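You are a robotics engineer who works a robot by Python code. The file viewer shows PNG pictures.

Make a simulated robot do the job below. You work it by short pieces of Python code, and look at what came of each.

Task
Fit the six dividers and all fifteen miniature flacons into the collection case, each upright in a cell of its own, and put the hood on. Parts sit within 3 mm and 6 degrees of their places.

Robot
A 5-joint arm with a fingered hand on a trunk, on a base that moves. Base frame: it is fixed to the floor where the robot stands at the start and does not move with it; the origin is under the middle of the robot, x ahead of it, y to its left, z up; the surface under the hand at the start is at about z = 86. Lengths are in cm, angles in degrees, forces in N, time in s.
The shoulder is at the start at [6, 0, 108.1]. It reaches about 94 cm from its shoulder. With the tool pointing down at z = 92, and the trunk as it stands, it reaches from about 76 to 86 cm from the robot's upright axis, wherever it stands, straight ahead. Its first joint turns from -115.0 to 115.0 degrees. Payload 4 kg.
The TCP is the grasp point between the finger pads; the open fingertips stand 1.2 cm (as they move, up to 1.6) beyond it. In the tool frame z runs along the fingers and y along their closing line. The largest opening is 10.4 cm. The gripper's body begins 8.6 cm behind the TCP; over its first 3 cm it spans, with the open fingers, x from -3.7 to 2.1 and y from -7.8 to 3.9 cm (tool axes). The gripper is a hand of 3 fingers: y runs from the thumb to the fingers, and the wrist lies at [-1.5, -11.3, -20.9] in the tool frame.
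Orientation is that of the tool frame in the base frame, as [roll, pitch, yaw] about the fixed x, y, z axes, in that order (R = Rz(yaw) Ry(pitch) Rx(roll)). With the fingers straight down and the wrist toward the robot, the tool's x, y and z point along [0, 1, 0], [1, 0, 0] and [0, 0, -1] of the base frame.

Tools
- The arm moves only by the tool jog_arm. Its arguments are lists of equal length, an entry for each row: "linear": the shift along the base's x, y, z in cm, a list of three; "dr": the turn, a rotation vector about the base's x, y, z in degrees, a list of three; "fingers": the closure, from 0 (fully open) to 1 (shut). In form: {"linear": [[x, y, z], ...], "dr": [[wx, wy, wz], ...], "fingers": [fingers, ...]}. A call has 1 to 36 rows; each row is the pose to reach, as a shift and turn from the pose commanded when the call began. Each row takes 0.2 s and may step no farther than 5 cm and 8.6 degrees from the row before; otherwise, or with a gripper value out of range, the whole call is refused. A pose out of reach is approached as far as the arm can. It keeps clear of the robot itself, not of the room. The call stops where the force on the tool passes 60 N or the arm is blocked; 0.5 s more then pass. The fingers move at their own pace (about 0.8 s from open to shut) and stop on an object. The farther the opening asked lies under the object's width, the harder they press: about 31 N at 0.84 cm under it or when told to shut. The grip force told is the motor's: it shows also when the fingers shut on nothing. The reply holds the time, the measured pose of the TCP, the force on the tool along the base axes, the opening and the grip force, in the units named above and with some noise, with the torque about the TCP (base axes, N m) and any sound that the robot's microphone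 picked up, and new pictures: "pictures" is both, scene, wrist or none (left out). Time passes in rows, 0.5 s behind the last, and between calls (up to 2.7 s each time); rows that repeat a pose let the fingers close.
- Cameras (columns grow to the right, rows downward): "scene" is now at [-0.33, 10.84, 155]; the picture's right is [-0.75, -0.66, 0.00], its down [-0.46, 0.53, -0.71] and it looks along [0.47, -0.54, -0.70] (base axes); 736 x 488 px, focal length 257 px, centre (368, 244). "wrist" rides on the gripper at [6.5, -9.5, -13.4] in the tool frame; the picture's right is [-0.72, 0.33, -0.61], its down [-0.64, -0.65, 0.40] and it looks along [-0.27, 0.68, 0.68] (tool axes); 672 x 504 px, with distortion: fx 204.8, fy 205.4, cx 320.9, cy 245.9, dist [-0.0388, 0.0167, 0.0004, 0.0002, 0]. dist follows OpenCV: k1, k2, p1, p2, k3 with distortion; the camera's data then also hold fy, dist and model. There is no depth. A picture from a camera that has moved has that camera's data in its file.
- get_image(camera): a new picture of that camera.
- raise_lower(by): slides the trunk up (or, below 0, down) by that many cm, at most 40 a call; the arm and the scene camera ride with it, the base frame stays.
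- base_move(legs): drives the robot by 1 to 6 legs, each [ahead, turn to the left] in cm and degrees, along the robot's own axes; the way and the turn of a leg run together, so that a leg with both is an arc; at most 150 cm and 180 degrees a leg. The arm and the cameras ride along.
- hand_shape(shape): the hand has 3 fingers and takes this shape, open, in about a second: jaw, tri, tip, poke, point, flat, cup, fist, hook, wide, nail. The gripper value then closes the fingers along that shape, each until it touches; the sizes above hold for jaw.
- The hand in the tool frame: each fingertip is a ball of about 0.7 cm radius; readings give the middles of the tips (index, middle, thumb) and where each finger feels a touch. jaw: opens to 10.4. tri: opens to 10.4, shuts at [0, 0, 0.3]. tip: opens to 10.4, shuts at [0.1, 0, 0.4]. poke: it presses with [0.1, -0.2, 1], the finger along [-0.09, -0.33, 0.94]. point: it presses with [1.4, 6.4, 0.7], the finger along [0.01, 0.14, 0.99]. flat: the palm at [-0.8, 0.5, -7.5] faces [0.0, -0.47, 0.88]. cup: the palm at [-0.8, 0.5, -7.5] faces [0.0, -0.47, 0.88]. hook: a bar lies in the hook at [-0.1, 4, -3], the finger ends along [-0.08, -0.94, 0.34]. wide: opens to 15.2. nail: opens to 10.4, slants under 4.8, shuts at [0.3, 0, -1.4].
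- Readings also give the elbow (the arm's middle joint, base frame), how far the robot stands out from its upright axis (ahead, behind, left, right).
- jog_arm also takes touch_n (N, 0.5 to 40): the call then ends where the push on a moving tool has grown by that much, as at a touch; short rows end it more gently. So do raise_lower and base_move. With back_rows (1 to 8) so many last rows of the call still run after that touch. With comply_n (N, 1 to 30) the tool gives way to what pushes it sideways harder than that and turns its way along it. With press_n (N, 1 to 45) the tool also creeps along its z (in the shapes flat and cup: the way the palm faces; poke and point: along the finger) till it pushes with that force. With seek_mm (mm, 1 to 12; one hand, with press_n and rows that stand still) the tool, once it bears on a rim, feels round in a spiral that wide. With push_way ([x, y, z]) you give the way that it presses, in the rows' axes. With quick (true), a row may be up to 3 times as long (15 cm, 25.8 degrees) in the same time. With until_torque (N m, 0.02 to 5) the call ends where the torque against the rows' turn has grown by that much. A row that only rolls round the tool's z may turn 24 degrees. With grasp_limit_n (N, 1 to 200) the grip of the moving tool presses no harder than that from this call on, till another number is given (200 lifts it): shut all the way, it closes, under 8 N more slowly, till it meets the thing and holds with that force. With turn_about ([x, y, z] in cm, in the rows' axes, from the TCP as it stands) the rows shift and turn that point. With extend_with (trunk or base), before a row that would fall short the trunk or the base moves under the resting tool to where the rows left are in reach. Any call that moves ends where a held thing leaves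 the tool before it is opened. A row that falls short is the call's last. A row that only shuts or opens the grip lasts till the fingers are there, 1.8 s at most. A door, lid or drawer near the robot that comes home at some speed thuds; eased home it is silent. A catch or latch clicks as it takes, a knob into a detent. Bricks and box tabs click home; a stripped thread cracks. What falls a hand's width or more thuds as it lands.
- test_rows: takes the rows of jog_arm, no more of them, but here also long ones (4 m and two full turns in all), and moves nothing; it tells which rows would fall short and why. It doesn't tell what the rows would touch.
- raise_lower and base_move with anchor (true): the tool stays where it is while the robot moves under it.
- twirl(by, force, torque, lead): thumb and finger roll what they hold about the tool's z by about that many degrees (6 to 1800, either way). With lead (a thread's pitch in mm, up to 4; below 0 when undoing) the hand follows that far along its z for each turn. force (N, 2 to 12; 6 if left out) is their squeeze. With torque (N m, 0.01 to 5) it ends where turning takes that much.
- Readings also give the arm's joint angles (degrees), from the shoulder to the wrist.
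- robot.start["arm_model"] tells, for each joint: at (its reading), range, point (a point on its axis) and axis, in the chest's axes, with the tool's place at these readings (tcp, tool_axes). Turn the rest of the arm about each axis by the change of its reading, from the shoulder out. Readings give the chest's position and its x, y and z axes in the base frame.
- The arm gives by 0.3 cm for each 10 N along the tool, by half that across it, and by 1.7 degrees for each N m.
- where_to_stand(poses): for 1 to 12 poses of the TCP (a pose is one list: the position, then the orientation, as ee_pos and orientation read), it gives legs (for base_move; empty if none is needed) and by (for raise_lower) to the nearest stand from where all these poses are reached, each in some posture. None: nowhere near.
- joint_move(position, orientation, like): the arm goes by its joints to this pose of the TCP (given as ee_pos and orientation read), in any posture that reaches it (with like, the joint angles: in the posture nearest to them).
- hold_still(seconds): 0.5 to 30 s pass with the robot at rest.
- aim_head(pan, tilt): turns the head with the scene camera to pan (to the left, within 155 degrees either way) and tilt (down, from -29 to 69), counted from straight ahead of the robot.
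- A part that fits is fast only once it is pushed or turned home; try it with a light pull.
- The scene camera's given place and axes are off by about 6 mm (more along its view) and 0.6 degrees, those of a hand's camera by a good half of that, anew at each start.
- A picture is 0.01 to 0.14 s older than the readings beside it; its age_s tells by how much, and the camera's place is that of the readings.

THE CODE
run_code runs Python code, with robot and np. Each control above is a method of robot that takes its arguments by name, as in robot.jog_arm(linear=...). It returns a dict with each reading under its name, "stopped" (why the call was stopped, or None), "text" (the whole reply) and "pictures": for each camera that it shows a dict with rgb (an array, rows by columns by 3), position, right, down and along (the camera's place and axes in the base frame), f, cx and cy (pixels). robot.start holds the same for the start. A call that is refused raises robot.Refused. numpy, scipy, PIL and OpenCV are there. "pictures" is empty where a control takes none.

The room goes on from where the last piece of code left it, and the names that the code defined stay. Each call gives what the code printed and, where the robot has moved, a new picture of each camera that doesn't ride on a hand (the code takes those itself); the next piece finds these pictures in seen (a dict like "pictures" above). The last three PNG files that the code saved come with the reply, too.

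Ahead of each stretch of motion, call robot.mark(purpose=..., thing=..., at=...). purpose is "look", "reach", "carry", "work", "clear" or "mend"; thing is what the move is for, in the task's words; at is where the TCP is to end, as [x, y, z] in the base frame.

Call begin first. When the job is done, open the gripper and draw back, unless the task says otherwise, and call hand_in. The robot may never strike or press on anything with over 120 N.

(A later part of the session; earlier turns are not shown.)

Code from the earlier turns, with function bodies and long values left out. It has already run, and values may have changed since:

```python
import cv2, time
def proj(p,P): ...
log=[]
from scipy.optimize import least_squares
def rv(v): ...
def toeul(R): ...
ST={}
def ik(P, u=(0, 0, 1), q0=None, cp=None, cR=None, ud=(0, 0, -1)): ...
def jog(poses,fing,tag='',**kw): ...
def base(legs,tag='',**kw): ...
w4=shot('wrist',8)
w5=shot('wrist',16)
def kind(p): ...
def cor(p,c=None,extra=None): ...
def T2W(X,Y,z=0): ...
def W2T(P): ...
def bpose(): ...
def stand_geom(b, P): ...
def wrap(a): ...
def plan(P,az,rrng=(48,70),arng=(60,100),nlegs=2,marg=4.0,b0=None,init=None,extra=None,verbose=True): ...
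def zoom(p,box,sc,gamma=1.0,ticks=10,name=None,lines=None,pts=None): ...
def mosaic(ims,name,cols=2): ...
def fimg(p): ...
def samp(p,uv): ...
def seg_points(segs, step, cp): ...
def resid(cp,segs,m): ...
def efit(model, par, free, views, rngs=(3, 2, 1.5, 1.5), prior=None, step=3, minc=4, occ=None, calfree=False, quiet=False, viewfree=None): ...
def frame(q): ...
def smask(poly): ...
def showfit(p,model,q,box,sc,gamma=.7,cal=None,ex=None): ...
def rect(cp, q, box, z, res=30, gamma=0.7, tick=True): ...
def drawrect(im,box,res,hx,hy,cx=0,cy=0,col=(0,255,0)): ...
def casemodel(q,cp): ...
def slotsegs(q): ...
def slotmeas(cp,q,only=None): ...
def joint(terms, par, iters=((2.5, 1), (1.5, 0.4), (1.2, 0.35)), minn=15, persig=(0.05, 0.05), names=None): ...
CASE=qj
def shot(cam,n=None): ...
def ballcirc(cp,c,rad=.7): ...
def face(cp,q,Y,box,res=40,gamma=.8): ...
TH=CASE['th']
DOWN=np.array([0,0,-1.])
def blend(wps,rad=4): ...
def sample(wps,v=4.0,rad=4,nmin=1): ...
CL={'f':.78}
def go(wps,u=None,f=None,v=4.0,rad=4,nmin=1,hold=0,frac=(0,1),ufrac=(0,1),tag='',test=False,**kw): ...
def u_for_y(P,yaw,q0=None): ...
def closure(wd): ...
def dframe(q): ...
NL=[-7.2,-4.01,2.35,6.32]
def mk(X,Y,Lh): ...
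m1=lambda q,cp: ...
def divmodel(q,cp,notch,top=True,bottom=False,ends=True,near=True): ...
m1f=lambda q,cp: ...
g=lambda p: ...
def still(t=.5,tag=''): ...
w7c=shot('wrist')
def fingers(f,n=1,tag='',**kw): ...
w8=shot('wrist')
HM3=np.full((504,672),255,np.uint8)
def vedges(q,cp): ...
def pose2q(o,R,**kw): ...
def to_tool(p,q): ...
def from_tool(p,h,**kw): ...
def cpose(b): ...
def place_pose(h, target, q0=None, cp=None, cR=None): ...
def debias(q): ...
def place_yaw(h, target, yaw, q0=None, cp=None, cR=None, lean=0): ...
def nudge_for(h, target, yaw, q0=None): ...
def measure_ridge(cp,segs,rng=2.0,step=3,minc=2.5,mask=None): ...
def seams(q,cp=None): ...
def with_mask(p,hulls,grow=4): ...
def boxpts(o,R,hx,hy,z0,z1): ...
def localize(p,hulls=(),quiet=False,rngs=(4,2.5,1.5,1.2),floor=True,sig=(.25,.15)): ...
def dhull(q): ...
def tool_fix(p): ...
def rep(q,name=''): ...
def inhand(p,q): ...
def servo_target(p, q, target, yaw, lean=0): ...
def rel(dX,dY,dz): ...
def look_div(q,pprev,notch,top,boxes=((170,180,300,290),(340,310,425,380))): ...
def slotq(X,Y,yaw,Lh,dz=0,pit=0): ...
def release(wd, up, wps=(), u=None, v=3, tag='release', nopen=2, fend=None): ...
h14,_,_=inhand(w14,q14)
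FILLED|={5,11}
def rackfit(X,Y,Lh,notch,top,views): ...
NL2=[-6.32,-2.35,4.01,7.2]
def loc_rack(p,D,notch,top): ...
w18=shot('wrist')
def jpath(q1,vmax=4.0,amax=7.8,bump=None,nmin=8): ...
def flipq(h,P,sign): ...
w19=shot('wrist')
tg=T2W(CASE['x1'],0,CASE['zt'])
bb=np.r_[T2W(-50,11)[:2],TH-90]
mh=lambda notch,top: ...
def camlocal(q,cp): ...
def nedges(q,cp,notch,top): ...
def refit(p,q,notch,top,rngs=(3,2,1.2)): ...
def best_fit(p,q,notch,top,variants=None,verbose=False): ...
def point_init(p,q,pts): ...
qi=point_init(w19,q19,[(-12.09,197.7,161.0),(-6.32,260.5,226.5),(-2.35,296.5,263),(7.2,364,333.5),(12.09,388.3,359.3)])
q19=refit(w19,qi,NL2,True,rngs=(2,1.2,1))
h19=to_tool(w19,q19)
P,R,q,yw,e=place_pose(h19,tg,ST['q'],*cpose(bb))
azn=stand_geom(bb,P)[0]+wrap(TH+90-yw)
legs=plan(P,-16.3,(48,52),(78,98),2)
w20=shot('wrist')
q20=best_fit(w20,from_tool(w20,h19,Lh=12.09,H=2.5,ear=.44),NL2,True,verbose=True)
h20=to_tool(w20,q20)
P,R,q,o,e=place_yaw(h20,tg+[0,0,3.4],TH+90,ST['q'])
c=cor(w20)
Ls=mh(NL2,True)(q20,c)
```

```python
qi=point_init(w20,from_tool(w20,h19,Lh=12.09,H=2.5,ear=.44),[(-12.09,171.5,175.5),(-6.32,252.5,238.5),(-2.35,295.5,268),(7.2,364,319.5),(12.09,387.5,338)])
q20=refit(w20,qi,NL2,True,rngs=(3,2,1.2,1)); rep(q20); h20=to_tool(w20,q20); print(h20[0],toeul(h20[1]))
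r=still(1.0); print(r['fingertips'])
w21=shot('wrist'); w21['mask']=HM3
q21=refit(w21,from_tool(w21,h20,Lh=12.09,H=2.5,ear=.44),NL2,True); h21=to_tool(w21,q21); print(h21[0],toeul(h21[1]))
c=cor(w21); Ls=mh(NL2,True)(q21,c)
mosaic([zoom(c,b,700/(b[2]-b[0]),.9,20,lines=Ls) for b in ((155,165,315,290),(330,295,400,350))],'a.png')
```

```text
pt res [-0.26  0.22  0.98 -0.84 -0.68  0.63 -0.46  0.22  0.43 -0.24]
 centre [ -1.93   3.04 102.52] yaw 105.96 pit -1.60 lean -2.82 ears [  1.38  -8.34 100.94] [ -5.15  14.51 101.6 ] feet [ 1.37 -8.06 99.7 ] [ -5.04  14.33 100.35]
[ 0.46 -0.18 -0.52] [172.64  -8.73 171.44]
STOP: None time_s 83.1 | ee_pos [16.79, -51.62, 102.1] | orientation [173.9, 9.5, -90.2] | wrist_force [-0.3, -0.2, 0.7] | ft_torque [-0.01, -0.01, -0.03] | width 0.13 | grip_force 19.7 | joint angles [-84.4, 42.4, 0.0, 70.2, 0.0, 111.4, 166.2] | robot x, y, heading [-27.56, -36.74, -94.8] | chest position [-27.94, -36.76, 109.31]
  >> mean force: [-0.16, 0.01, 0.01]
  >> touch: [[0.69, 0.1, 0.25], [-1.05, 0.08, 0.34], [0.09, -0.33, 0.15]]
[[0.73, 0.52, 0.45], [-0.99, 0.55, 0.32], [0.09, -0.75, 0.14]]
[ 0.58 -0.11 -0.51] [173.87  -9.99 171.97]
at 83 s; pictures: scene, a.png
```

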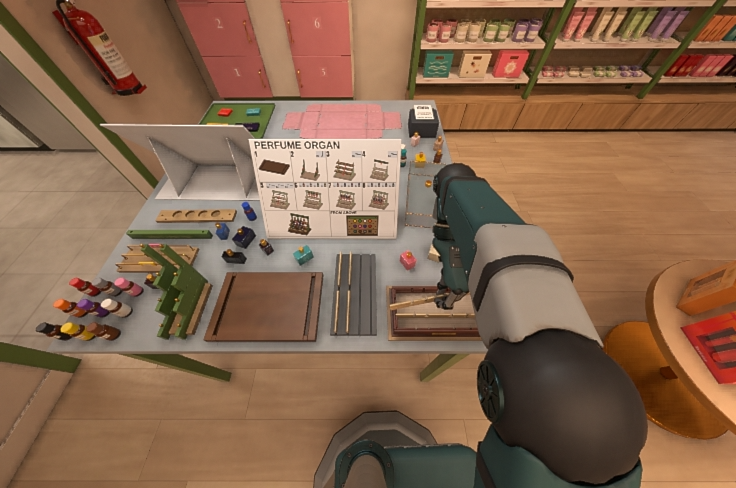

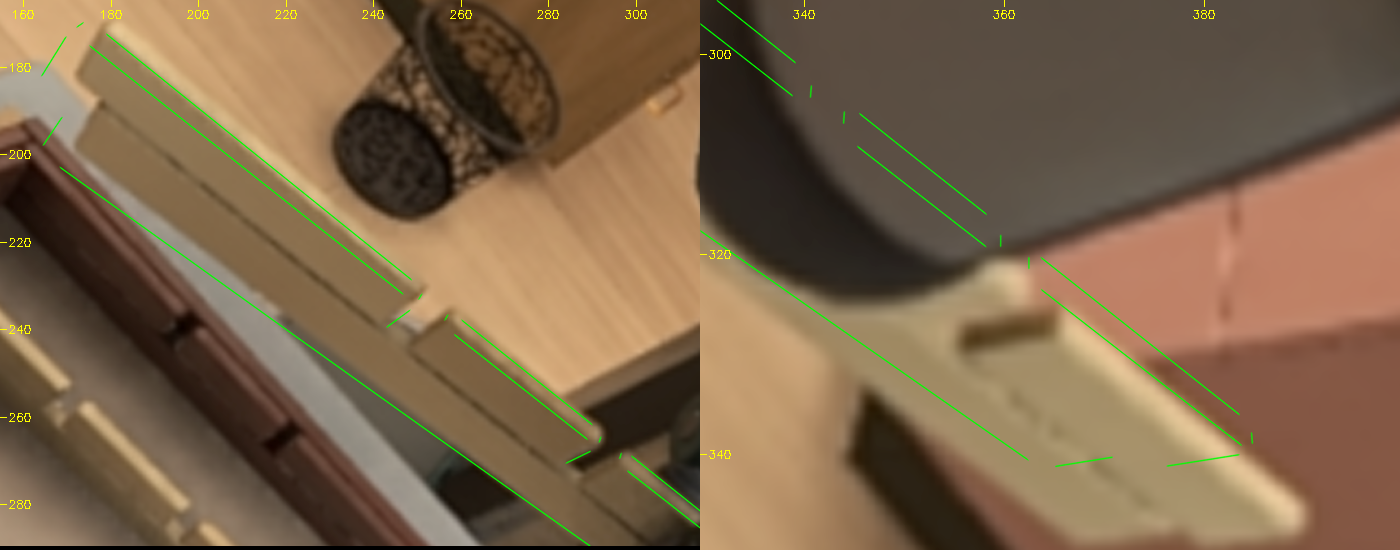

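```python
def global_fit(p,h0,notch,top,Lh=12.09,span=(10,5),verbose=False,ntop=6):
    # coarse search of in-hand yaw / pitch about the pinch, then refinement
    cp=cor(p); tp,tR=tool_fix(p); piv=np.array([0,-.1,.3]); cands=[]
    F=fimg(p); gx=np.stack([cv2.Sobel(F[k],cv2.CV_32F,1,0,ksize=3) for k in range(3)]); gy=np.stack([cv2.Sobel(F[k],cv2.CV_32F,0,1,ksize=3) for k in range(3)])
    mask=p.get('mask',HM3)
    q0=pose2q(tp+tR@h0[0],tR@h0[1],Lh=Lh,H=2.5,ear=.44); q0['_ref']=dict(q0); S=mh(notch,top)(q0,cp); o0,R0=dframe(q0)
    it=seg_points(S,2,cp); A=np.array([s[0] for s in S]);Bb=np.array([s[1] for s in S]); i=it[:,0].astype(int)
    P=A[i]+it[:,1:2]*(Bb[i]-A[i]); D=Bb[i]-A[i]; along=np.abs(D@R0[:,0])>.3; D/=np.linalg.norm(D,axis=1)[:,None]; wt=np.where(along,.4,1.5)
    pw=tp+tR@piv
    for a in np.arange(-span[0],span[0]+.01,.5):
        for b in np.arange(-span[1],span[1]+.01,.5):
            M=rv(R0[:,2]*a)@rv(R0[:,1]*b)
            for dx in (-.12,0,.12):
                for dz in (-.2,0,.2):
                    sft=R0@[dx,0,dz]; Q=pw+(P-pw)@M.T+sft; uv=proj(cp,Q); d=proj(cp,Q+.01*D@M.T)-uv; d/=np.linalg.norm(d,axis=1)[:,None]
                    iu=np.clip(np.round(uv[:,0]).astype(int),0,671); iv=np.clip(np.round(uv[:,1]).astype(int),0,503)
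                    gn=np.linalg.norm(-gx[:,iv,iu]*d[:,1]+gy[:,iv,iu]*d[:,0],axis=0); gt=np.linalg.norm(gx[:,iv,iu]*d[:,0]+gy[:,iv,iu]*d[:,1],axis=0)
                    cands.append((np.sum(wt*(mask[iv,iu]>0)*np.clip((gn-gt)/60,0,1)),pw+M@(o0-pw)+sft,M@R0))
    cands.sort(key=lambda t:-t[0]); res=[]
    for sc0,o,R in cands[:ntop*2:2]:
        q1=refit(p,pose2q(o,R,Lh=Lh,H=2.5,ear=.44),notch,top,rngs=(2,1.5,1.2)); L=efit.last; m=L['ms'][0]; e=L['res'][0]
        R=dframe(q1)[1]; al=np.array([abs((s[1]-s[0])@R[:,0])>.3 for s in refit.S])[m['i']]
        res.append((np.sum(np.exp(-.5*(e/.35)**2)*np.where(al,.3,1)*np.minimum(1,m['c']/15)),q1))
    res.sort(key=lambda t:-t[0])
    if verbose: print([(round(float(s),1),round(float(q_['yaw']),2),round(float(q_['pit']),2),round(float(q_['z']),2)) for s,q_ in res])
    q=res[0][1]; h=inhand(p,q)[0]; print('in hand',h[0],toeul(h[1]),'score %.0f'%res[0][0]); return q,h
q21,h21=global_fit(w21,h20,NL2,True,verbose=True)
r=fingers(1.0,5,grasp_limit_n=8); print(r['fingertips'])
w22=shot('wrist'); w22['mask']=HM3; q22,h22=global_fit(w22,h21,NL2,True,verbose=True)
r=still(1.0); print(r['fingertips'])
w23=shot('wrist'); w23['mask']=HM3; q23,h23=global_fit(w23,h22,NL2,True,verbose=True)
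c=cor(w23); Ls=mh(NL2,True)(q23,c)
mosaic([zoom(c,b,700/(b[2]-b[0]),.9,20,lines=Ls) for b in ((155,150,315,290),(330,300,410,370))],'a.png')
```

```text
[(102.5, 94.76, -2.59, 102.53), (102.5, 94.76, -2.6, 102.53), (102.4, 94.75, -2.6, 102.53), (102.4, 94.75, -2.6, 102.52), (102.4, 94.75, -2.6, 102.52), (102.4, 94.75, -2.61, 102.52)]
in hand [ 0.52 -0.17 -0.54] [172.24  -7.36 175.77] score 103
STOP: None time_s 84.8 | ee_pos [16.79, -51.62, 102.1] | orientation [173.9, 9.5, -90.2] | wrist_force [-0.7, -0.5, -0.3] | ft_torque [-0.04, -0.01, 0.03] | width 0.21 | grip_force 8.2 | joint angles [-84.4, 42.4, 0.0, 70.2, 0.0, 111.4, 166.2] | robot x, y, heading [-27.56, -36.74, -94.8] | chest position [-27.94, -36.76, 109.31]
  >> mean force: [-0.04, -0.11, -0.13]
  >> touch: [[0.64, 0.08, 0.27], [-1.02, 0.07, 0.2], [0.36, -0.32, 0.31]]
  >> joints allow a turn about the tool's z of: [0.0, 0.0]
[[0.6, 0.58, 0.44], [-1.09, 0.42, 0.28], [0.37, -0.85, 0.16]]
[(43.1, 84.27, 3.41, 102.35), (30.7, 84.58, 1.26, 102.75), (30.5, 84.49, 1.25, 102.76), (30.1, 85.14, 1.73, 102.8), (28.6, 84.26, 0.74, 102.94), (21.9, 85.72, -0.82, 102.71)]
in hand [ 0.46 -0.01 -0.33] [ 166.89  -12.19 -172.99] score 43
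STOP: None time_s 85.8 | ee_pos [16.79, -51.62, 102.1] | orientation [173.9, 9.5, -90.2] | wrist_force [0.7, -0.3, -0.6] | ft_torque [0.01, -0.01, -0.02] | width 0.29 | grip_force 7.8 | joint angles [-84.4, 42.4, 0.0, 70.2, 0.0, 111.4, 166.2] | robot x, y, heading [-27.56, -36.74, -94.8] | chest position [-27.94, -36.76, 109.31]
  >> mean force: [0.2, -0.06, -0.03]
  >> touch: [[0.64, 0.0, 0.3], [-1.02, -0.02, 0.18], [0.21, -0.46, 0.21]]
[[0.59, 0.5, 0.45], [-1.06, 0.6, 0.32], [0.21, -0.87, 0.2]]
[(99.2, 89.38, 4.53, 102.45), (99.1, 89.4, 4.55, 102.45), (86.2, 89.85, 5.02, 102.35), (85.7, 90.16, 5.33, 102.48), (85.4, 90.13, 5.31, 102.35), (85.2, 90.08, 5.25, 102.34)]
in hand [ 0.73 -0.13 -0.5 ] [ 172.74  -13.9  -178.05] score 99
at 86 s; pictures: scene, a.png
```

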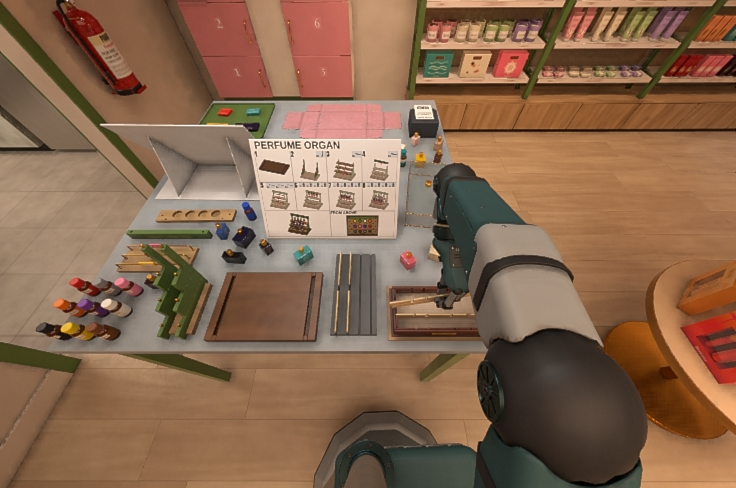

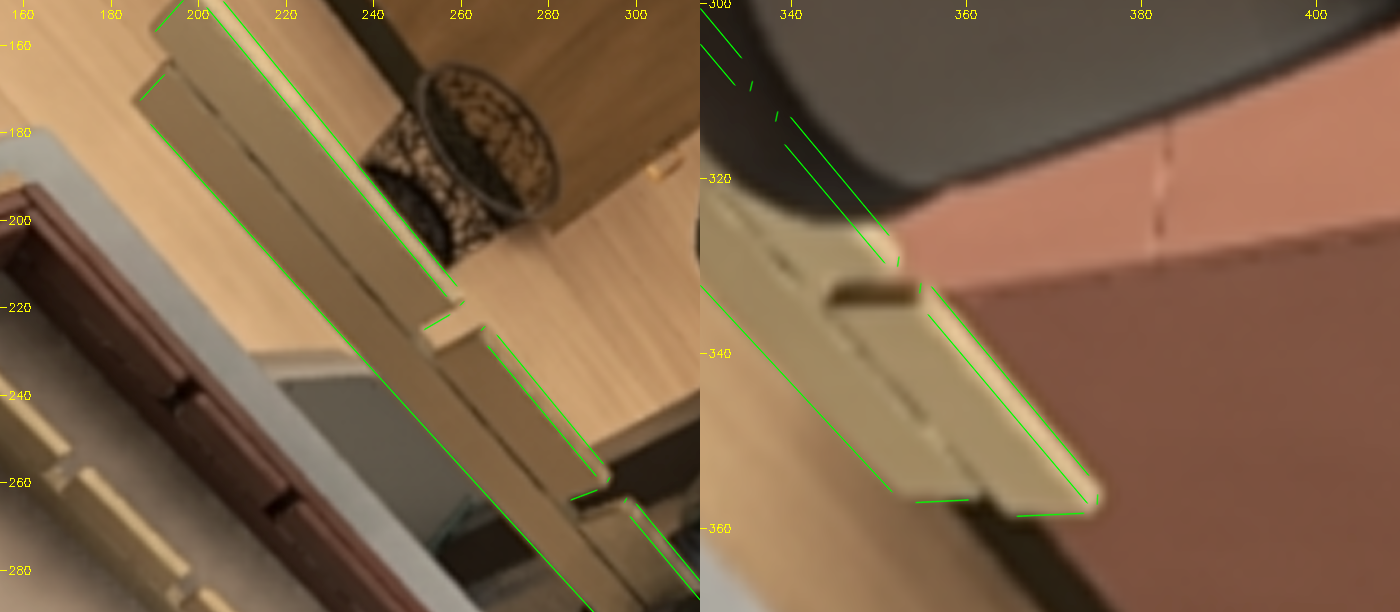

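```python
P,R,q,o,e=place_yaw(h23,tg+[0,0,4.5],TH+90,ST['q']); print(W2T(P),q,{k:round(float(v),2) for k,v in o.items()},e)
P2,R2,q2,yw,e=place_pose(h23,tg+[0,0,4.5],ST['q']); print(W2T(P2),q2,wrap(yw-TH-90),e)
```

```text
[ 2.38  0.78 93.69] [-81.98  58.13  55.73 110.47 171.45] {'x': 21.14, 'y': -55.71, 'z': 94.08, 'yaw': 83.19, 'pit': 8.07, 'lean': -0.0} 2.113095495820242e-05
[ 2.28  0.79 93.8 ] [-81.15  58.94  54.44 112.35 160.2 ] 7.131392261011172 1.3408181902201676e-06
at 86 s; pictures: none, as the robot has not moved
```

```python
P,R,q,o,e=place_yaw(h23,tg+[0,0,5.3],TH+90+3,ST['q']); print(W2T(P),q,o['pit'])
r=go([P+[0,0,3],P],R.T@DOWN,v=2.5,rad=3,hold=2,ufrac=(0,.7),tag='above slots d2'); print(r['fingertips'])
def look2(hprev,notch,top,Lh=12.09,span=(7,6),boxes=((120,130,315,290),(320,290,430,380))):
    p=shot('wrist'); p['mask']=HM3
    q,h=global_fit(p,hprev,notch,top,Lh,span)
    localize(p,[dhull(q)]+HULLS()); tp,tR=tool_fix(p); q=refit(p,pose2q(tp+tR@h[0],tR@h[1],Lh=Lh,H=2.5,ear=.44),notch,top,rngs=(1.5,1.2)); rep(q)
    c=cor(p); Ls=[s+((255,0,255),) for s in slotsegs(CASE)]+mh(notch,top)(q,c)
    mosaic([zoom(c,b,700/(b[2]-b[0]),.8,20,lines=Ls) for b in boxes],'a.png')
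    return p,q,inhand(p,q)[0]
PLACED=[slotq(CASE['x2'],0,-90,12.09)]
HULLS=lambda:[dhull(q) for q in PLACED]
w24,q24,h24=look2(h23,NL2,True)
```

```text
[ 2.34  0.79 94.53] [-81.64  57.71  55.21 111.85 166.76] 4.758022996426867
STOP: None time_s 87.4 | ee_pos [20.92, -54.96, 94.49] | orientation [173.0, 9.5, -93.4] | wrist_force [0.7, 0.0, 0.0] | ft_torque [0.01, 0.0, 0.0] | width 0.28 | grip_force 7.9 | joint angles [-81.5, 57.8, 0.0, 54.9, 0.0, 112.1, 166.4] | robot x, y, heading [-27.56, -36.74, -94.8] | chest position [-27.95, -36.77, 109.31]
  >> mean force: [0.19, -0.13, -0.56]
  >> touch: [[0.63, 0.15, 0.31], [-1.05, 0.11, 0.34], [0.01, -0.3, 0.4]]
  >> joints allow a turn about the tool's z of: [0.0, 0.0]
   err [-0.08 -0.06 -0.04] [ 0.22 -0.03  0.21]
[[0.61, 0.66, 0.45], [-1.06, 0.6, 0.32], [-0.06, -0.91, 0.24]]
in hand [ 0.69  0.03 -0.76] [ 172.75  -13.81 -179.35] score 116
loc: shift(case axes) [ 0.05 -0.    0.01] rot [-0.22  0.04  0.09] [(122, 0.35), (74, 0.15), (8, 0.13)]
 centre [ 2.4  -0.14 95.12] yaw 94.57 pit 4.51 lean -0.15 ears [  3.35 -12.06  94.8 ] [ 1.47 11.57 92.93] feet [  3.35 -11.92  93.54] [ 1.5  11.24 91.71]
at 87 s; pictures: scene, a.png
```

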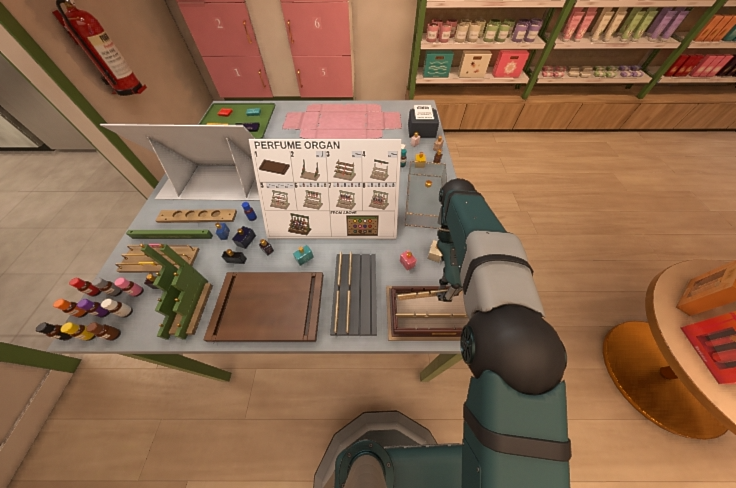

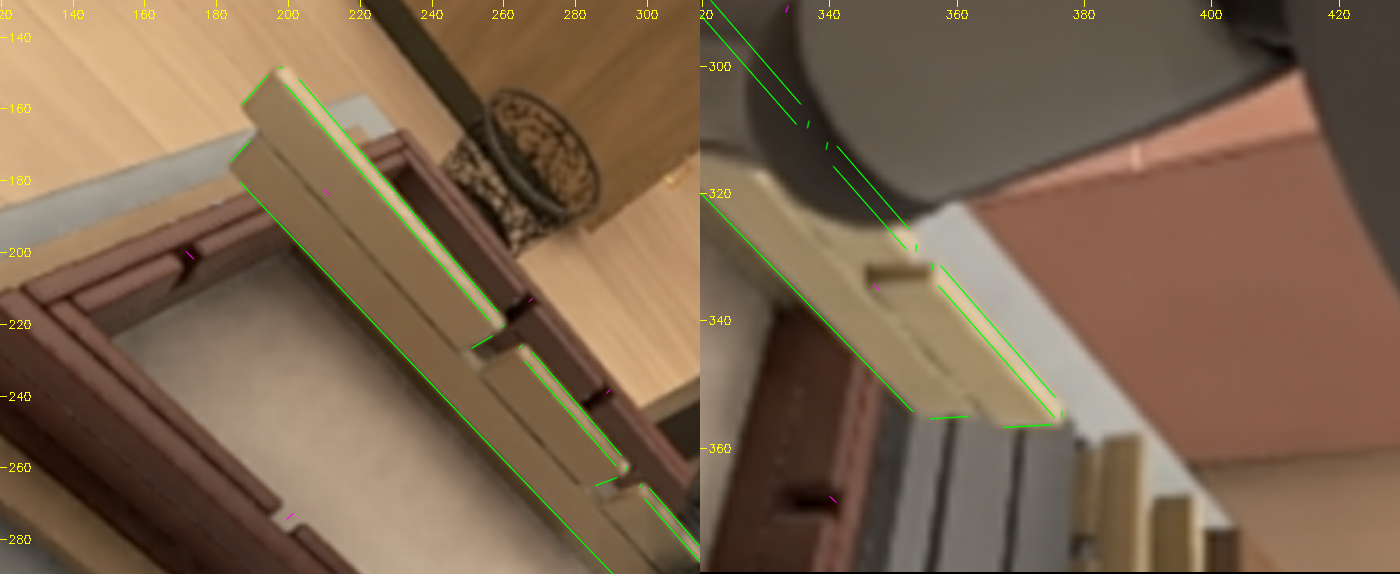

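```python
def ear(q,sg): o,R=dframe(q); return W2T(o+R@[sg*(q['Lh']-.2),0,-1.25])
e=ear(q24,1); d=np.array([CASE['x1'],11.78,CASE['zt']+.25])-e; print(d)
r=go([rel(d[0],d[1],d[2]+1.8),rel(*d)],v=.9,rad=.8,hold=2,touch_n=3,tag='ear above')
w25,q25,h25=look2(h24,NL2,True,span=(5,4),boxes=((140,130,315,290),(335,315,405,375)))
```

```text
[ 1.11  0.21 -3.1 ]
STOP: None time_s 89.4 | ee_pos [22.04, -54.86, 91.54] | orientation [173.0, 9.3, -93.2] | wrist_force [0.3, 0.9, -0.4] | ft_torque [0.0, 0.02, 0.02] | width 0.28 | grip_force 7.9 | joint angles [-82.0, 62.7, 0.0, 50.5, 0.0, 111.5, 166.7] | robot x, y, heading [-27.56, -36.74, -94.8] | chest position [-27.94, -36.77, 109.31]
  >> mean force: [-0.42, 0.41, -0.22]
  >> touch: [[0.62, 0.1, 0.26], [-1.07, 0.14, 0.24], [-0.03, -0.27, 0.29]]
  >> joints allow a turn about the tool's z of: [0.0, 0.0]
   err [-0.    0.03  0.15] [-0.2   0.01 -0.08]
in hand [ 0.64 -0.16 -0.66] [ 173.46  -13.87 -179.28] score 115
loc: shift(case axes) [-0.08 -0.1   0.05] rot [-0.09  0.02 -0.04] [(107, 0.54), (71, 0.1), (6, 0.06)]
 centre [ 3.57  0.13 92.1 ] yaw 94.57 pit 4.65 lean 0.53 ears [  4.51 -11.79  91.82] [ 2.62 11.84 89.89] feet [  4.49 -11.65  90.56] [ 2.64 11.5  88.67]
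at 89 s; pictures: scene, a.png
```

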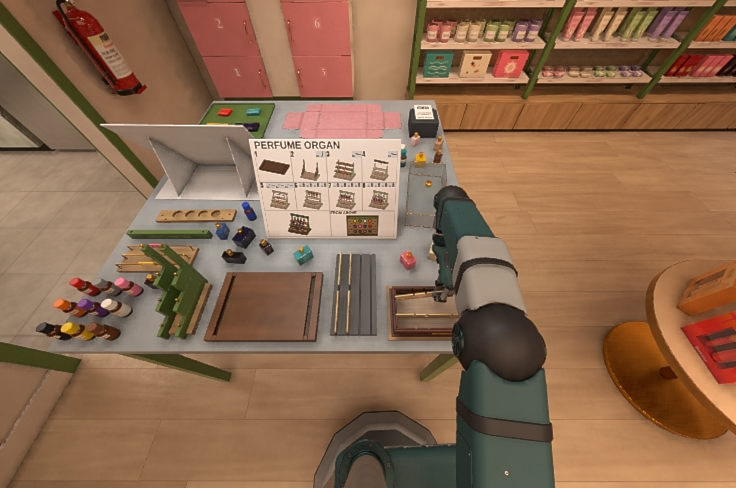

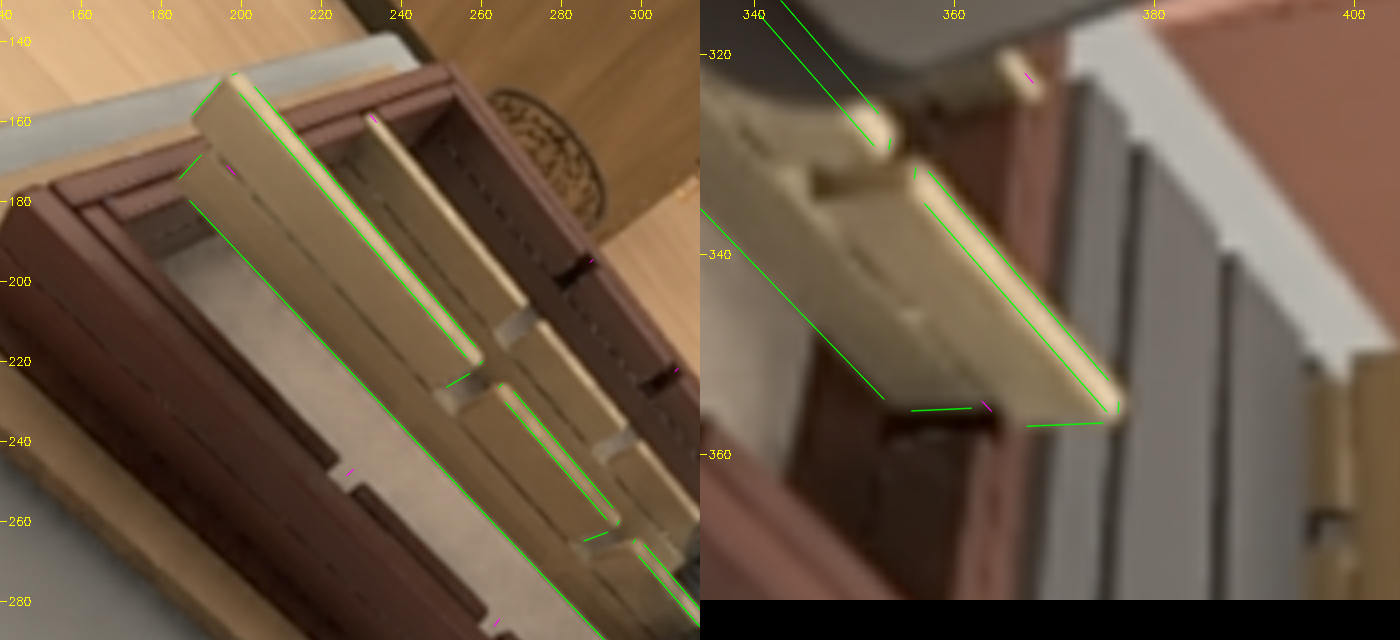

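```python
robot.mark(purpose='work',thing='second long divider',at=T2W(2.5,.7,89.3).tolist())
r=go([rel(-.04,0,-.75),rel(-.99,.0,-.8)],v=.4,rad=.15,hold=2,touch_n=4,tag='ear in, swing')
w26,q26,h26=look2(h25,NL2,True,span=(7,4),boxes=((160,130,315,290),(335,315,405,375)))
```

```text
STOP: None time_s 91.2 | ee_pos [21.01, -54.85, 90.59] | orientation [173.0, 9.3, -93.2] | wrist_force [-0.7, -0.1, 0.1] | ft_torque [-0.02, -0.03, -0.05] | width 0.26 | grip_force 8.1 | joint angles [-81.9, 61.0, 0.0, 55.3, 0.0, 108.4, 166.7] | robot x, y, heading [-27.56, -36.74, -94.8] | chest position [-27.94, -36.76, 109.31]
  >> mean force: [0.2, 0.22, 0.1]
  >> touch: [[0.62, 0.12, 0.31], [-1.09, -0.05, 0.16], [0.05, -0.31, 0.4]]
  >> joints allow a turn about the tool's z of: [0.0, 0.0]
   err [-0.05 -0.11 -0.15] [-0.    0.    0.18]
in hand [ 0.39 -0.1  -0.81] [ 170.43  -12.62 -173.78] score 121
loc: shift(case axes) [-0.17 -0.16 -0.04] rot [-0.3  -0.02  0.02] [(120, 0.26), (85, 0.11), (6, 0.15)]
 centre [ 2.4   0.13 91.22] yaw 89.13 pit 4.31 lean -1.70 ears [  2.26 -11.82  90.87] [ 2.62 11.89 89.08] feet [  2.3  -11.68  89.6 ] [ 2.65 11.55 87.85]
at 91 s; pictures: scene, a.png
```

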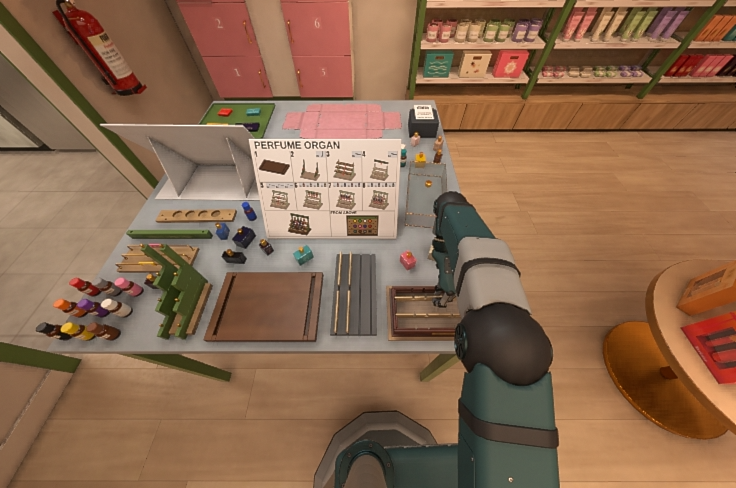

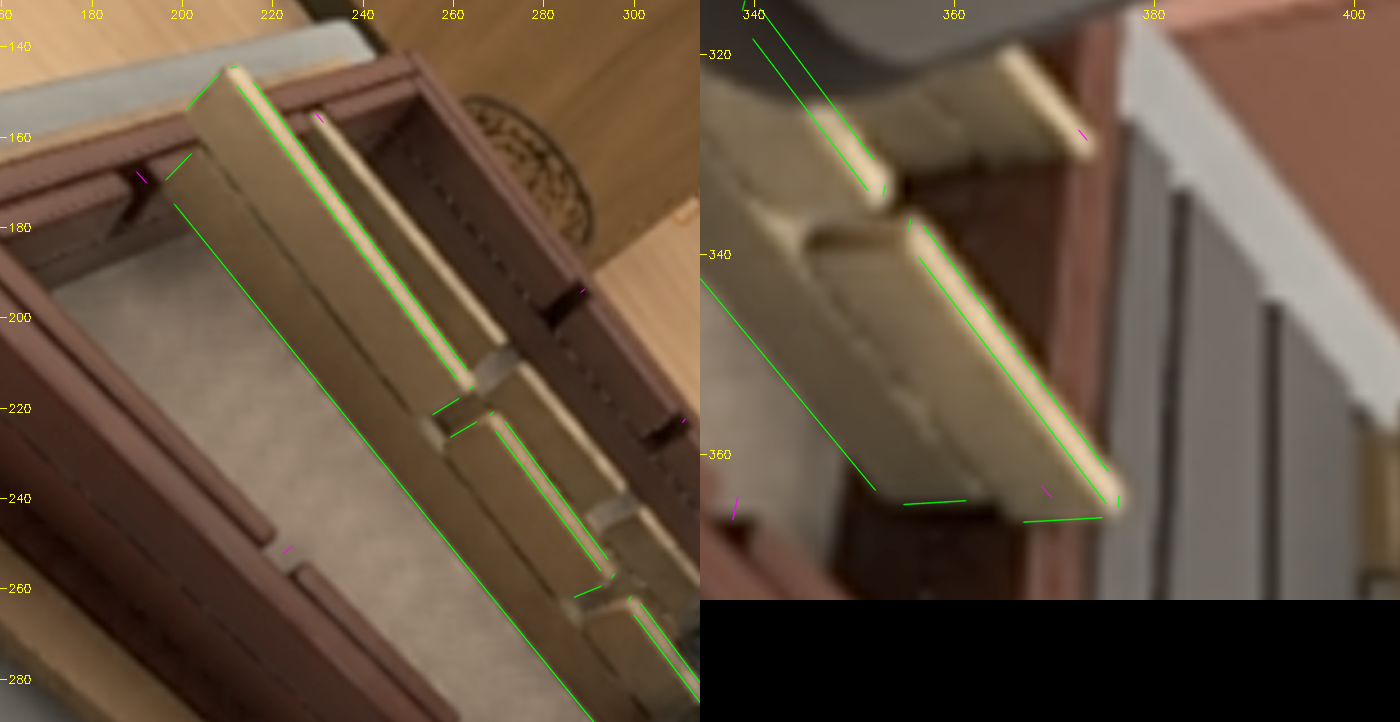

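```python
r=go([rel(.14,.04,-.1),rel(.15,.0,-.95)],v=.3,rad=.1,hold=2,touch_n=4,tag='second ear')
w27,q27,h27=look2(h26,NL2,True,span=(4,5),boxes=((170,130,260,210),(335,315,405,375)))
```

```text
STOP: None time_s 93.4 | ee_pos [21.43, -54.79, 89.56] | orientation [172.9, 9.0, -93.6] | wrist_force [-0.5, -1.9, 1.3] | ft_torque [0.02, -0.03, 0.03] | width 0.26 | grip_force 7.7 | joint angles [-82.0, 62.4, 0.0, 54.3, 0.0, 108.0, 167.2] | robot x, y, heading [-27.56, -36.74, -94.8] | chest position [-27.95, -36.77, 109.31]
  >> mean force: [-0.6, 0.3, 0.37]
  >> touch: [[0.65, 0.07, 0.37], [-1.11, 0.05, 0.27], [-0.02, -0.35, 0.27]]
  >> joints allow a turn about the tool's z of: [0.0, 0.0]
   err [ 0.27  0.08 -0.08] [-0.29  0.12 -0.08]
in hand [ 0.65  0.06 -0.91] [ 172.48  -11.66 -175.56] score 112
loc: shift(case axes) [-0.12 -0.11 -0.13] rot [-0.18  0.08  0.01] [(104, 0.27), (87, 0.11), (4, 0.41)]
 centre [ 2.71  0.04 90.23] yaw 90.41 pit 3.38 lean 0.31 ears [  2.79 -11.91  89.68] [ 2.62 11.83 88.28] feet [  2.78 -11.74  88.42] [ 2.62 11.52 87.04]
at 93 s; pictures: scene, a.png
```

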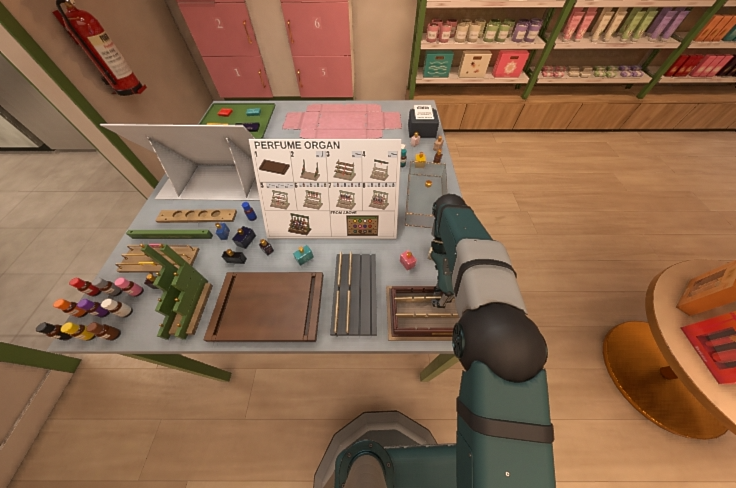

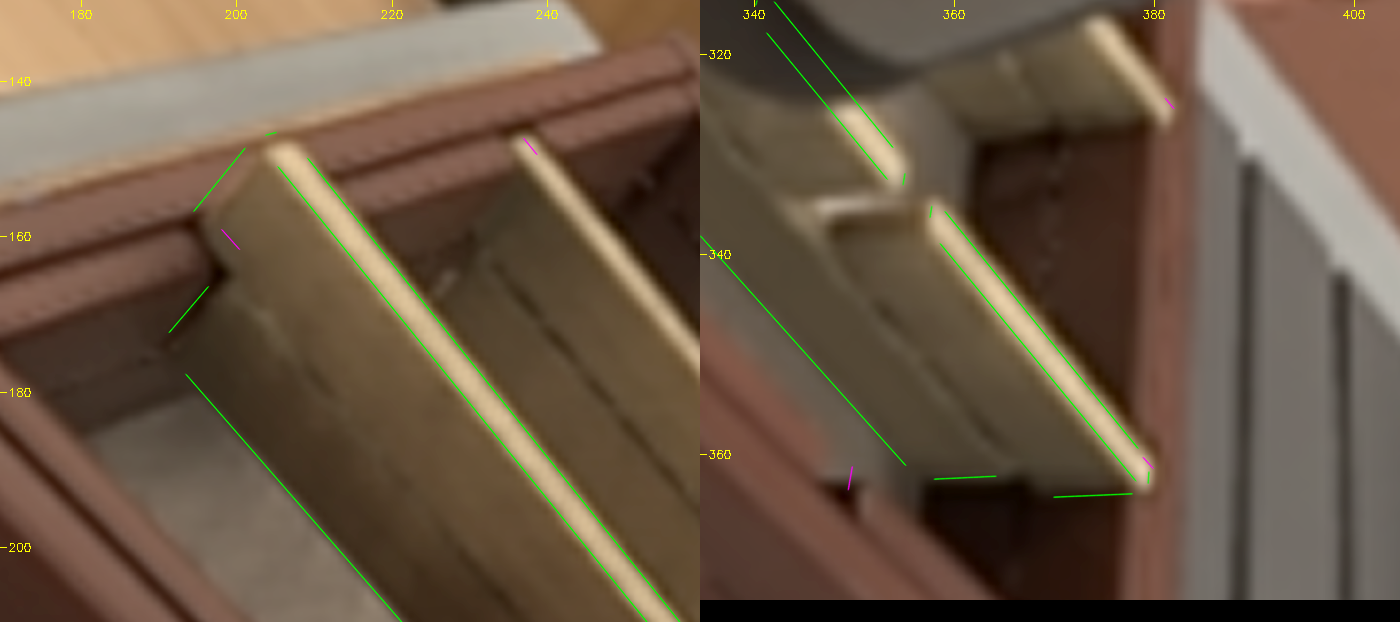

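```python
r=go([rel(-.06,0,-.15),rel(-.06,0,-.85)],v=.3,rad=.1,hold=2,touch_n=6,tag='home d2')
def look_seated(qs,notch,top,boxes):
    p=shot('wrist'); p['mask']=HM3
    localize(p,[dhull(qs)]+HULLS())
    q=best_fit(p,qs,notch,top,[dict(pit=a,z=z) for a in (0,1,-1,2.5,-2.5) for z in (0,.3,.6)]); rep(q)
    c=cor(p); mosaic([zoom(c,b,700/(b[2]-b[0]),.7,20) for b in boxes],'a.png'); return p,q
w28,q28=look_seated(slotq(CASE['x1'],0,90,12.09),NL2,True,((170,125,280,215),(335,315,405,375)))
```

```text
STOP: None time_s 94.7 | ee_pos [21.26, -54.75, 89.01] | orientation [172.9, 9.0, -93.6] | wrist_force [0.7, -0.9, 4.9] | ft_torque [0.01, -0.01, -0.03] | width 0.28 | grip_force 7.6 | joint angles [-82.0, 62.9, 0.0, 54.5, 0.0, 107.2, 167.1] | robot x, y, heading [-27.56, -36.74, -94.8] | chest position [-27.96, -36.76, 109.32]
  >> mean force: [0.37, -1.98, 3.79]
  >> touch: [[0.52, 0.15, 0.33], [-1.01, 0.05, 0.22], [-0.04, -0.27, 0.24]]
  >> joints allow a turn about the tool's z of: [0.0, 0.0]
   err [-0.11  0.03  0.3 ] [-0.    0.    0.05]
loc: shift(case axes) [-0.15 -0.16 -0.11] rot [-0.2   0.05  0.01] [(71, 0.12), (90, 0.06), (3, 0.21)]
 centre [ 2.54  0.02 89.55] yaw 89.93 pit -0.05 lean -3.01 ears [  2.59 -11.87  88.29] [ 2.62 11.91 88.31] feet [  2.66 -11.62  87.04] [ 2.69 11.68 87.06]
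at 95 s; pictures: scene, a.png
```

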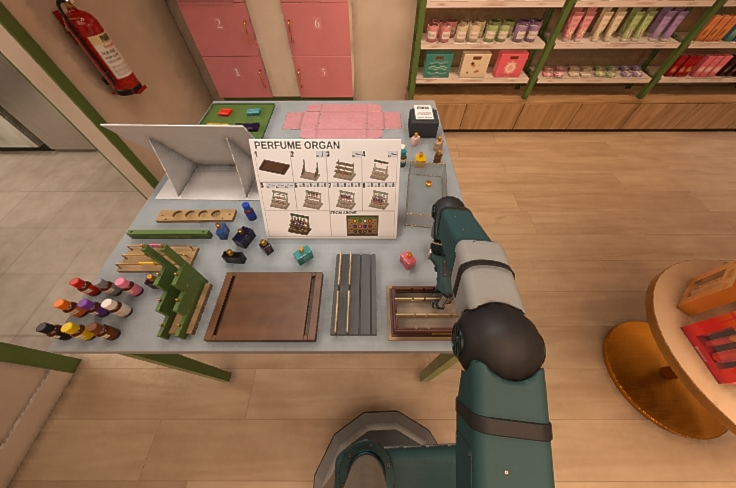

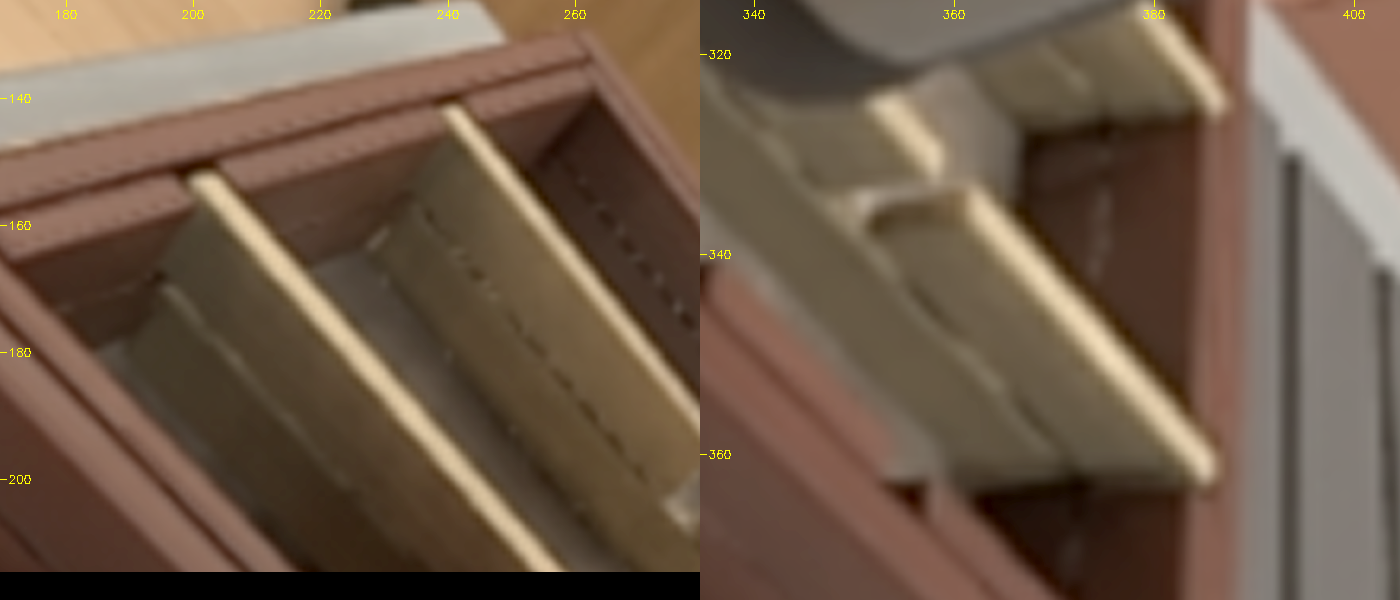

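```python
robot.mark(purpose='clear',thing='second long divider',at=T2W(2.5,0.7,95).tolist())
r=release(1.05,6,v=2.5)
PLACED.append(slotq(CASE['x1'],0,90,12.09)); FILLED|={4,10}
w29=shot('wrist'); localize(w29,HULLS())
LS=5.52; NSr=[CASE['x2'],CASE['x1']]; NSf=[-CASE['x1'],-CASE['x2']]
def shortfit(X,Y,views):
    mm=lambda q,cp:divmodel(q,cp,NSr,False,near=(kind(cp)=='w' and np.linalg.norm(cp['position']-[q['x'],q['y'],q['z']])<36))
    q=efit(mm,dict(mk(X,Y,LS),z=89.16),['x','y','Lh'],views,rngs=(3,2,1.2),step=2); print(W2T([q['x'],q['y'],q['z']])); return q
SH={k:shortfit(X,Y,vs) for k,X,Y,vs in [('a',-.4,24.55,[w7c,w8,w4,w18]),('b',12.4,24.55,[w5,w4,w18]),('c',-.4,27.55,[w7c,w8,w4,w18]),('d',12.4,27.55,[w5,w4,w18])]}
mosaic([face(cor(p),CASE,Y-.17,(-8,20,86.5,90),50) for p,Y in ((w7c,24.55),(w7c,27.55),(w18,24.55),(w18,27.55),(w5,24.55),(w5,27.55))],'a.png',1)
```

```text
STOP: None time_s 97.6 | ee_pos [21.31, -54.69, 94.83] | orientation [172.9, 8.9, -93.6] | wrist_force [-0.3, -0.7, 0.1] | ft_torque [-0.02, 0.03, -0.03] | width 0.72 | grip_force 0.2 | joint angles [-82.1, 58.1, 0.0, 53.8, 0.0, 112.8, 167.3] | robot x, y, heading [-27.56, -36.74, -94.8] | chest position [-27.94, -36.76, 109.31]
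  >> joints allow a turn about the tool's z of: [0.0, 0.0]
loc: shift(case axes) [ 0.03 -0.05  0.04] rot [-0.1   0.09 -0.01] [(118, 0.25), (82, 0.1), (6, 0.16)]
x=21.08(0.04) y=-31.01(0.00) Lh=5.49(0.04)
  n,med [(103, 0.36), (107, 0.26), (50, 0.17), (44, 0.04)]
[-0.42 24.52 89.16]
x=33.36(0.08) y=-32.44(0.02) Lh=5.12(0.08)
  n,med [(38, 0.15), (30, 0.18), (30, 0.11)]
[11.94 24.55 89.16]
x=21.44(0.04) y=-28.04(0.01) Lh=5.49(0.04)
  n,med [(94, 0.38), (104, 0.22), (51, 0.14), (41, 0.16)]
[-0.41 27.51 89.16]
x=34.04(0.07) y=-29.87(0.02) Lh=5.19(0.07)
  n,med [(41, 0.35), (32, 0.56), (31, 0.29)]
[12.31 27.19 89.16]
at 98 s; pictures: scene, a.png
```

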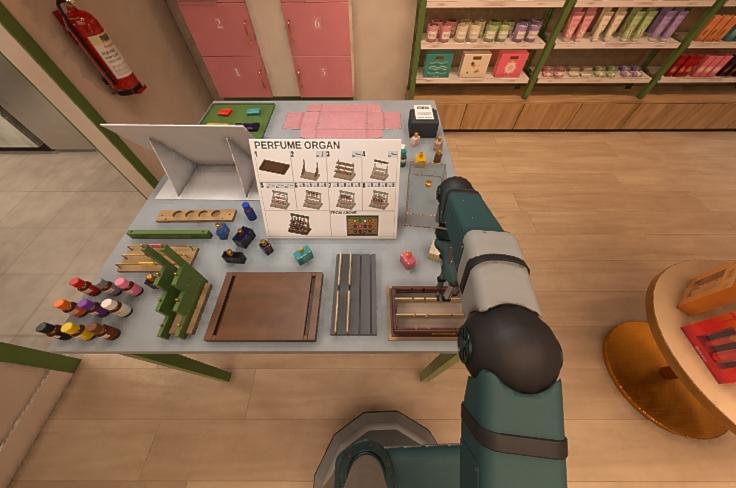

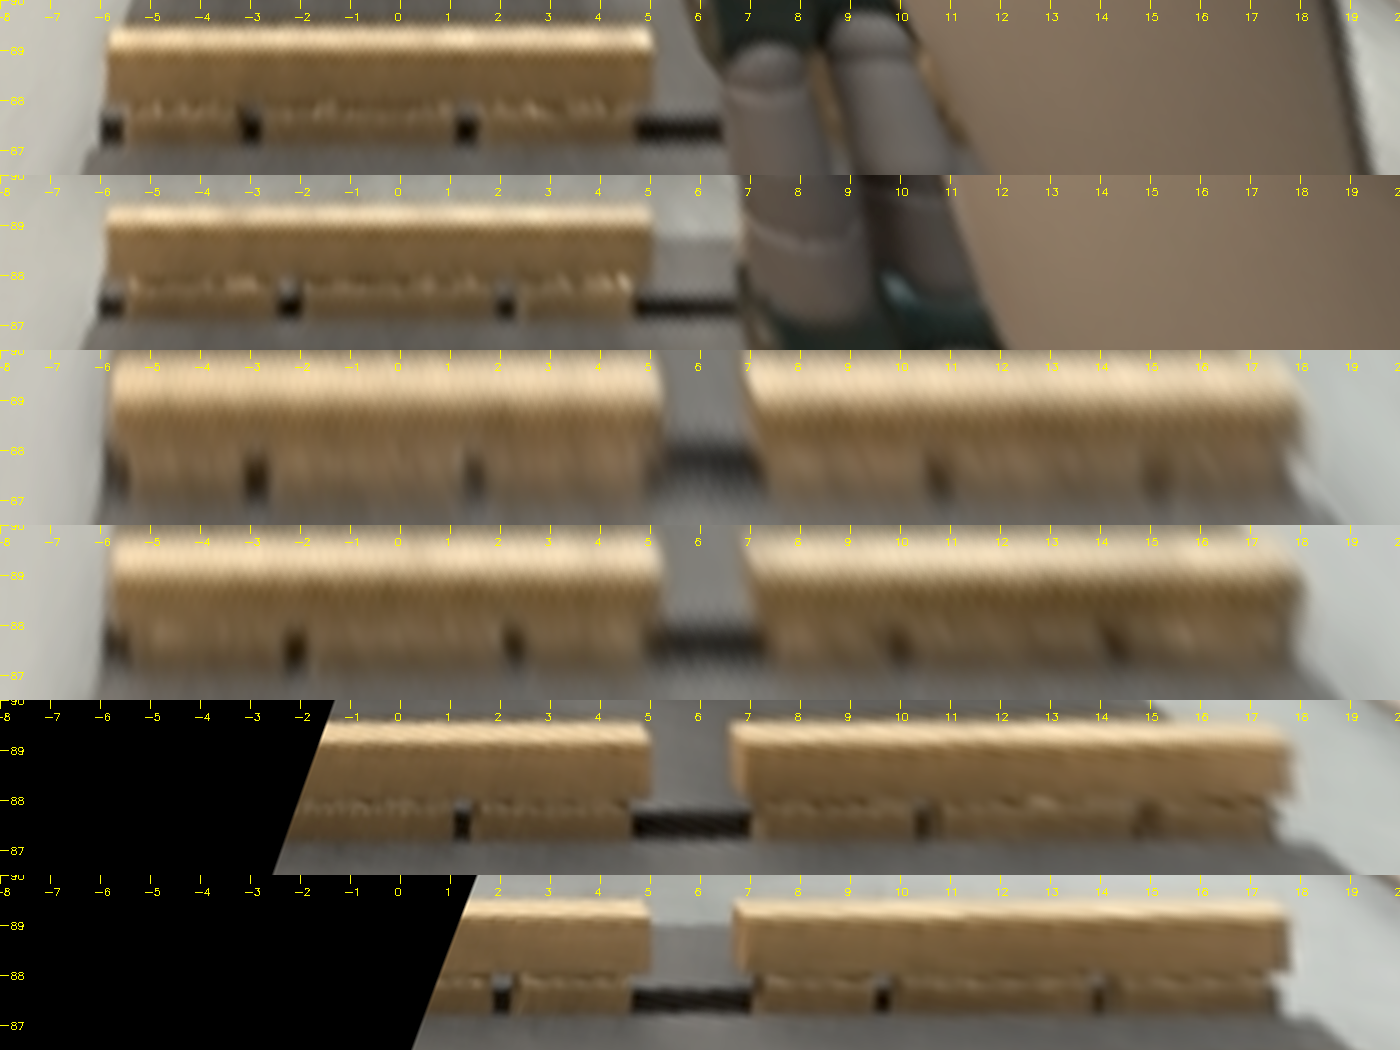

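```python
zoom(cor(w29),(100,130,420,420),3,.8,20,'a.png',lines=sum([divmodel(q,cor(w29),NL if i==0 else NL2) for i,q in enumerate(PLACED)],[]))
u5=np.array([0,np.sin(np.radians(-5)),np.cos(np.radians(5))]); 
print('u from plate', h14[1]@DOWN, u5)
qn,e=ik(T2W(1,0,100),u5,[ST['q'][0],10,110,20,0]); po,Q=jpath(qn,amax=8.3)
print(qn,e,'min z',min(p[2] for p,R in po))
```

```text
u from plate [-0.02 -0.09  1.  ] [ 0.   -0.09  1.  ]
rows 29 step 0.77 8.19
[-78.08   8.68 126.32   2.98   0.01] 1.3408182036000773e-06 min z 94.10257999252183
at 98 s; pictures: a.png
```

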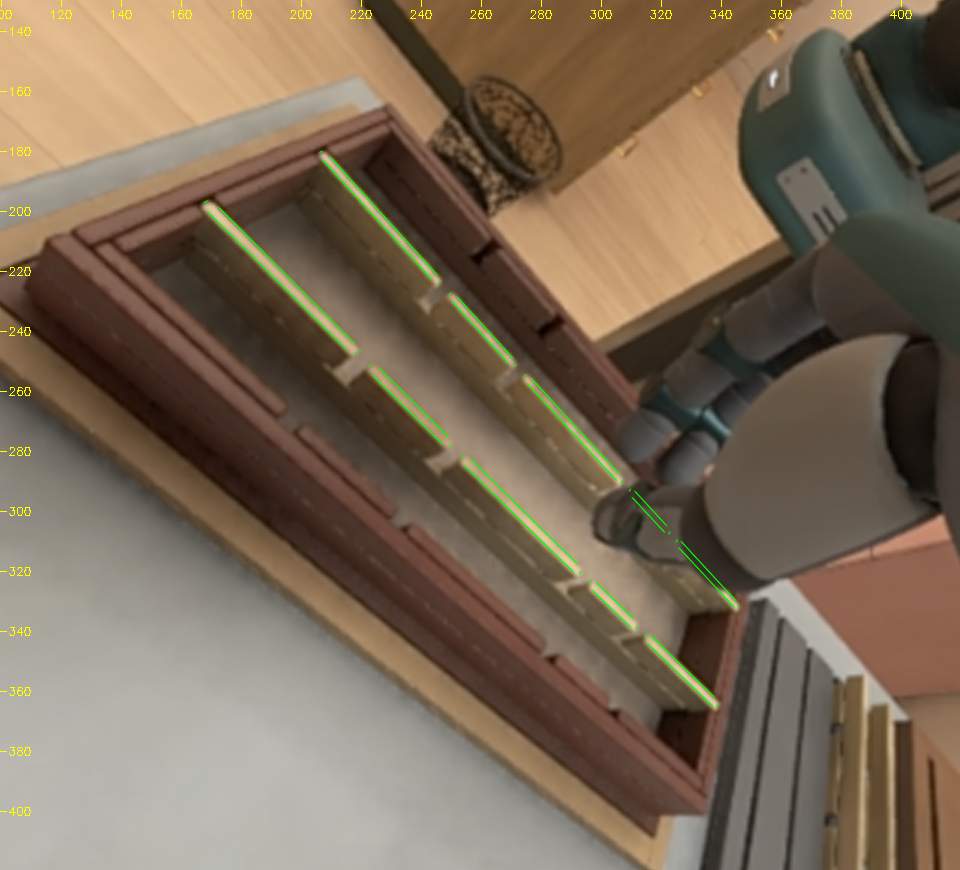

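```python
G=T2W(0.1,27.55,88.8)
robot.mark(purpose='reach',thing='first short divider',at=G.tolist())
r=jog(po,closure(1.3),'unflip'); CL['f']=closure(1.3)
legs=plan(G,TH+90+0.5,(60,76),(66,85),2)
```

```text
STOP: None time_s 103.7 | ee_pos [19.32, -55.43, 99.99] | orientation [175.0, -0.2, 73.3] | wrist_force [0.2, -0.3, -0.8] | ft_torque [0.02, 0.02, 0.02] | width 0.92 | grip_force 0.0 | joint angles [-78.2, 8.5, 0.0, 126.4, 0.0, 3.1, 0.3] | robot x, y, heading [-27.56, -36.74, -94.8] | chest position [-27.95, -36.76, 109.31]
  >> joints allow a turn about the tool's z of: [0.0, 0.0]
legs [[43.7, 18.3], [45.2, 81.4]] cost 3.31 end [   9.1  -104.42    4.92] az,r,arm [83.68 76.16 78.76] {'legR': 3.9, 'legL': 62.9, 'legRR': 87.9, 'basket': 18.8, 'foot': 31.1, 'cab': 89.4, 'tier': 25.8, 'table': 9.0}
at 104 s; pictures: scene
```

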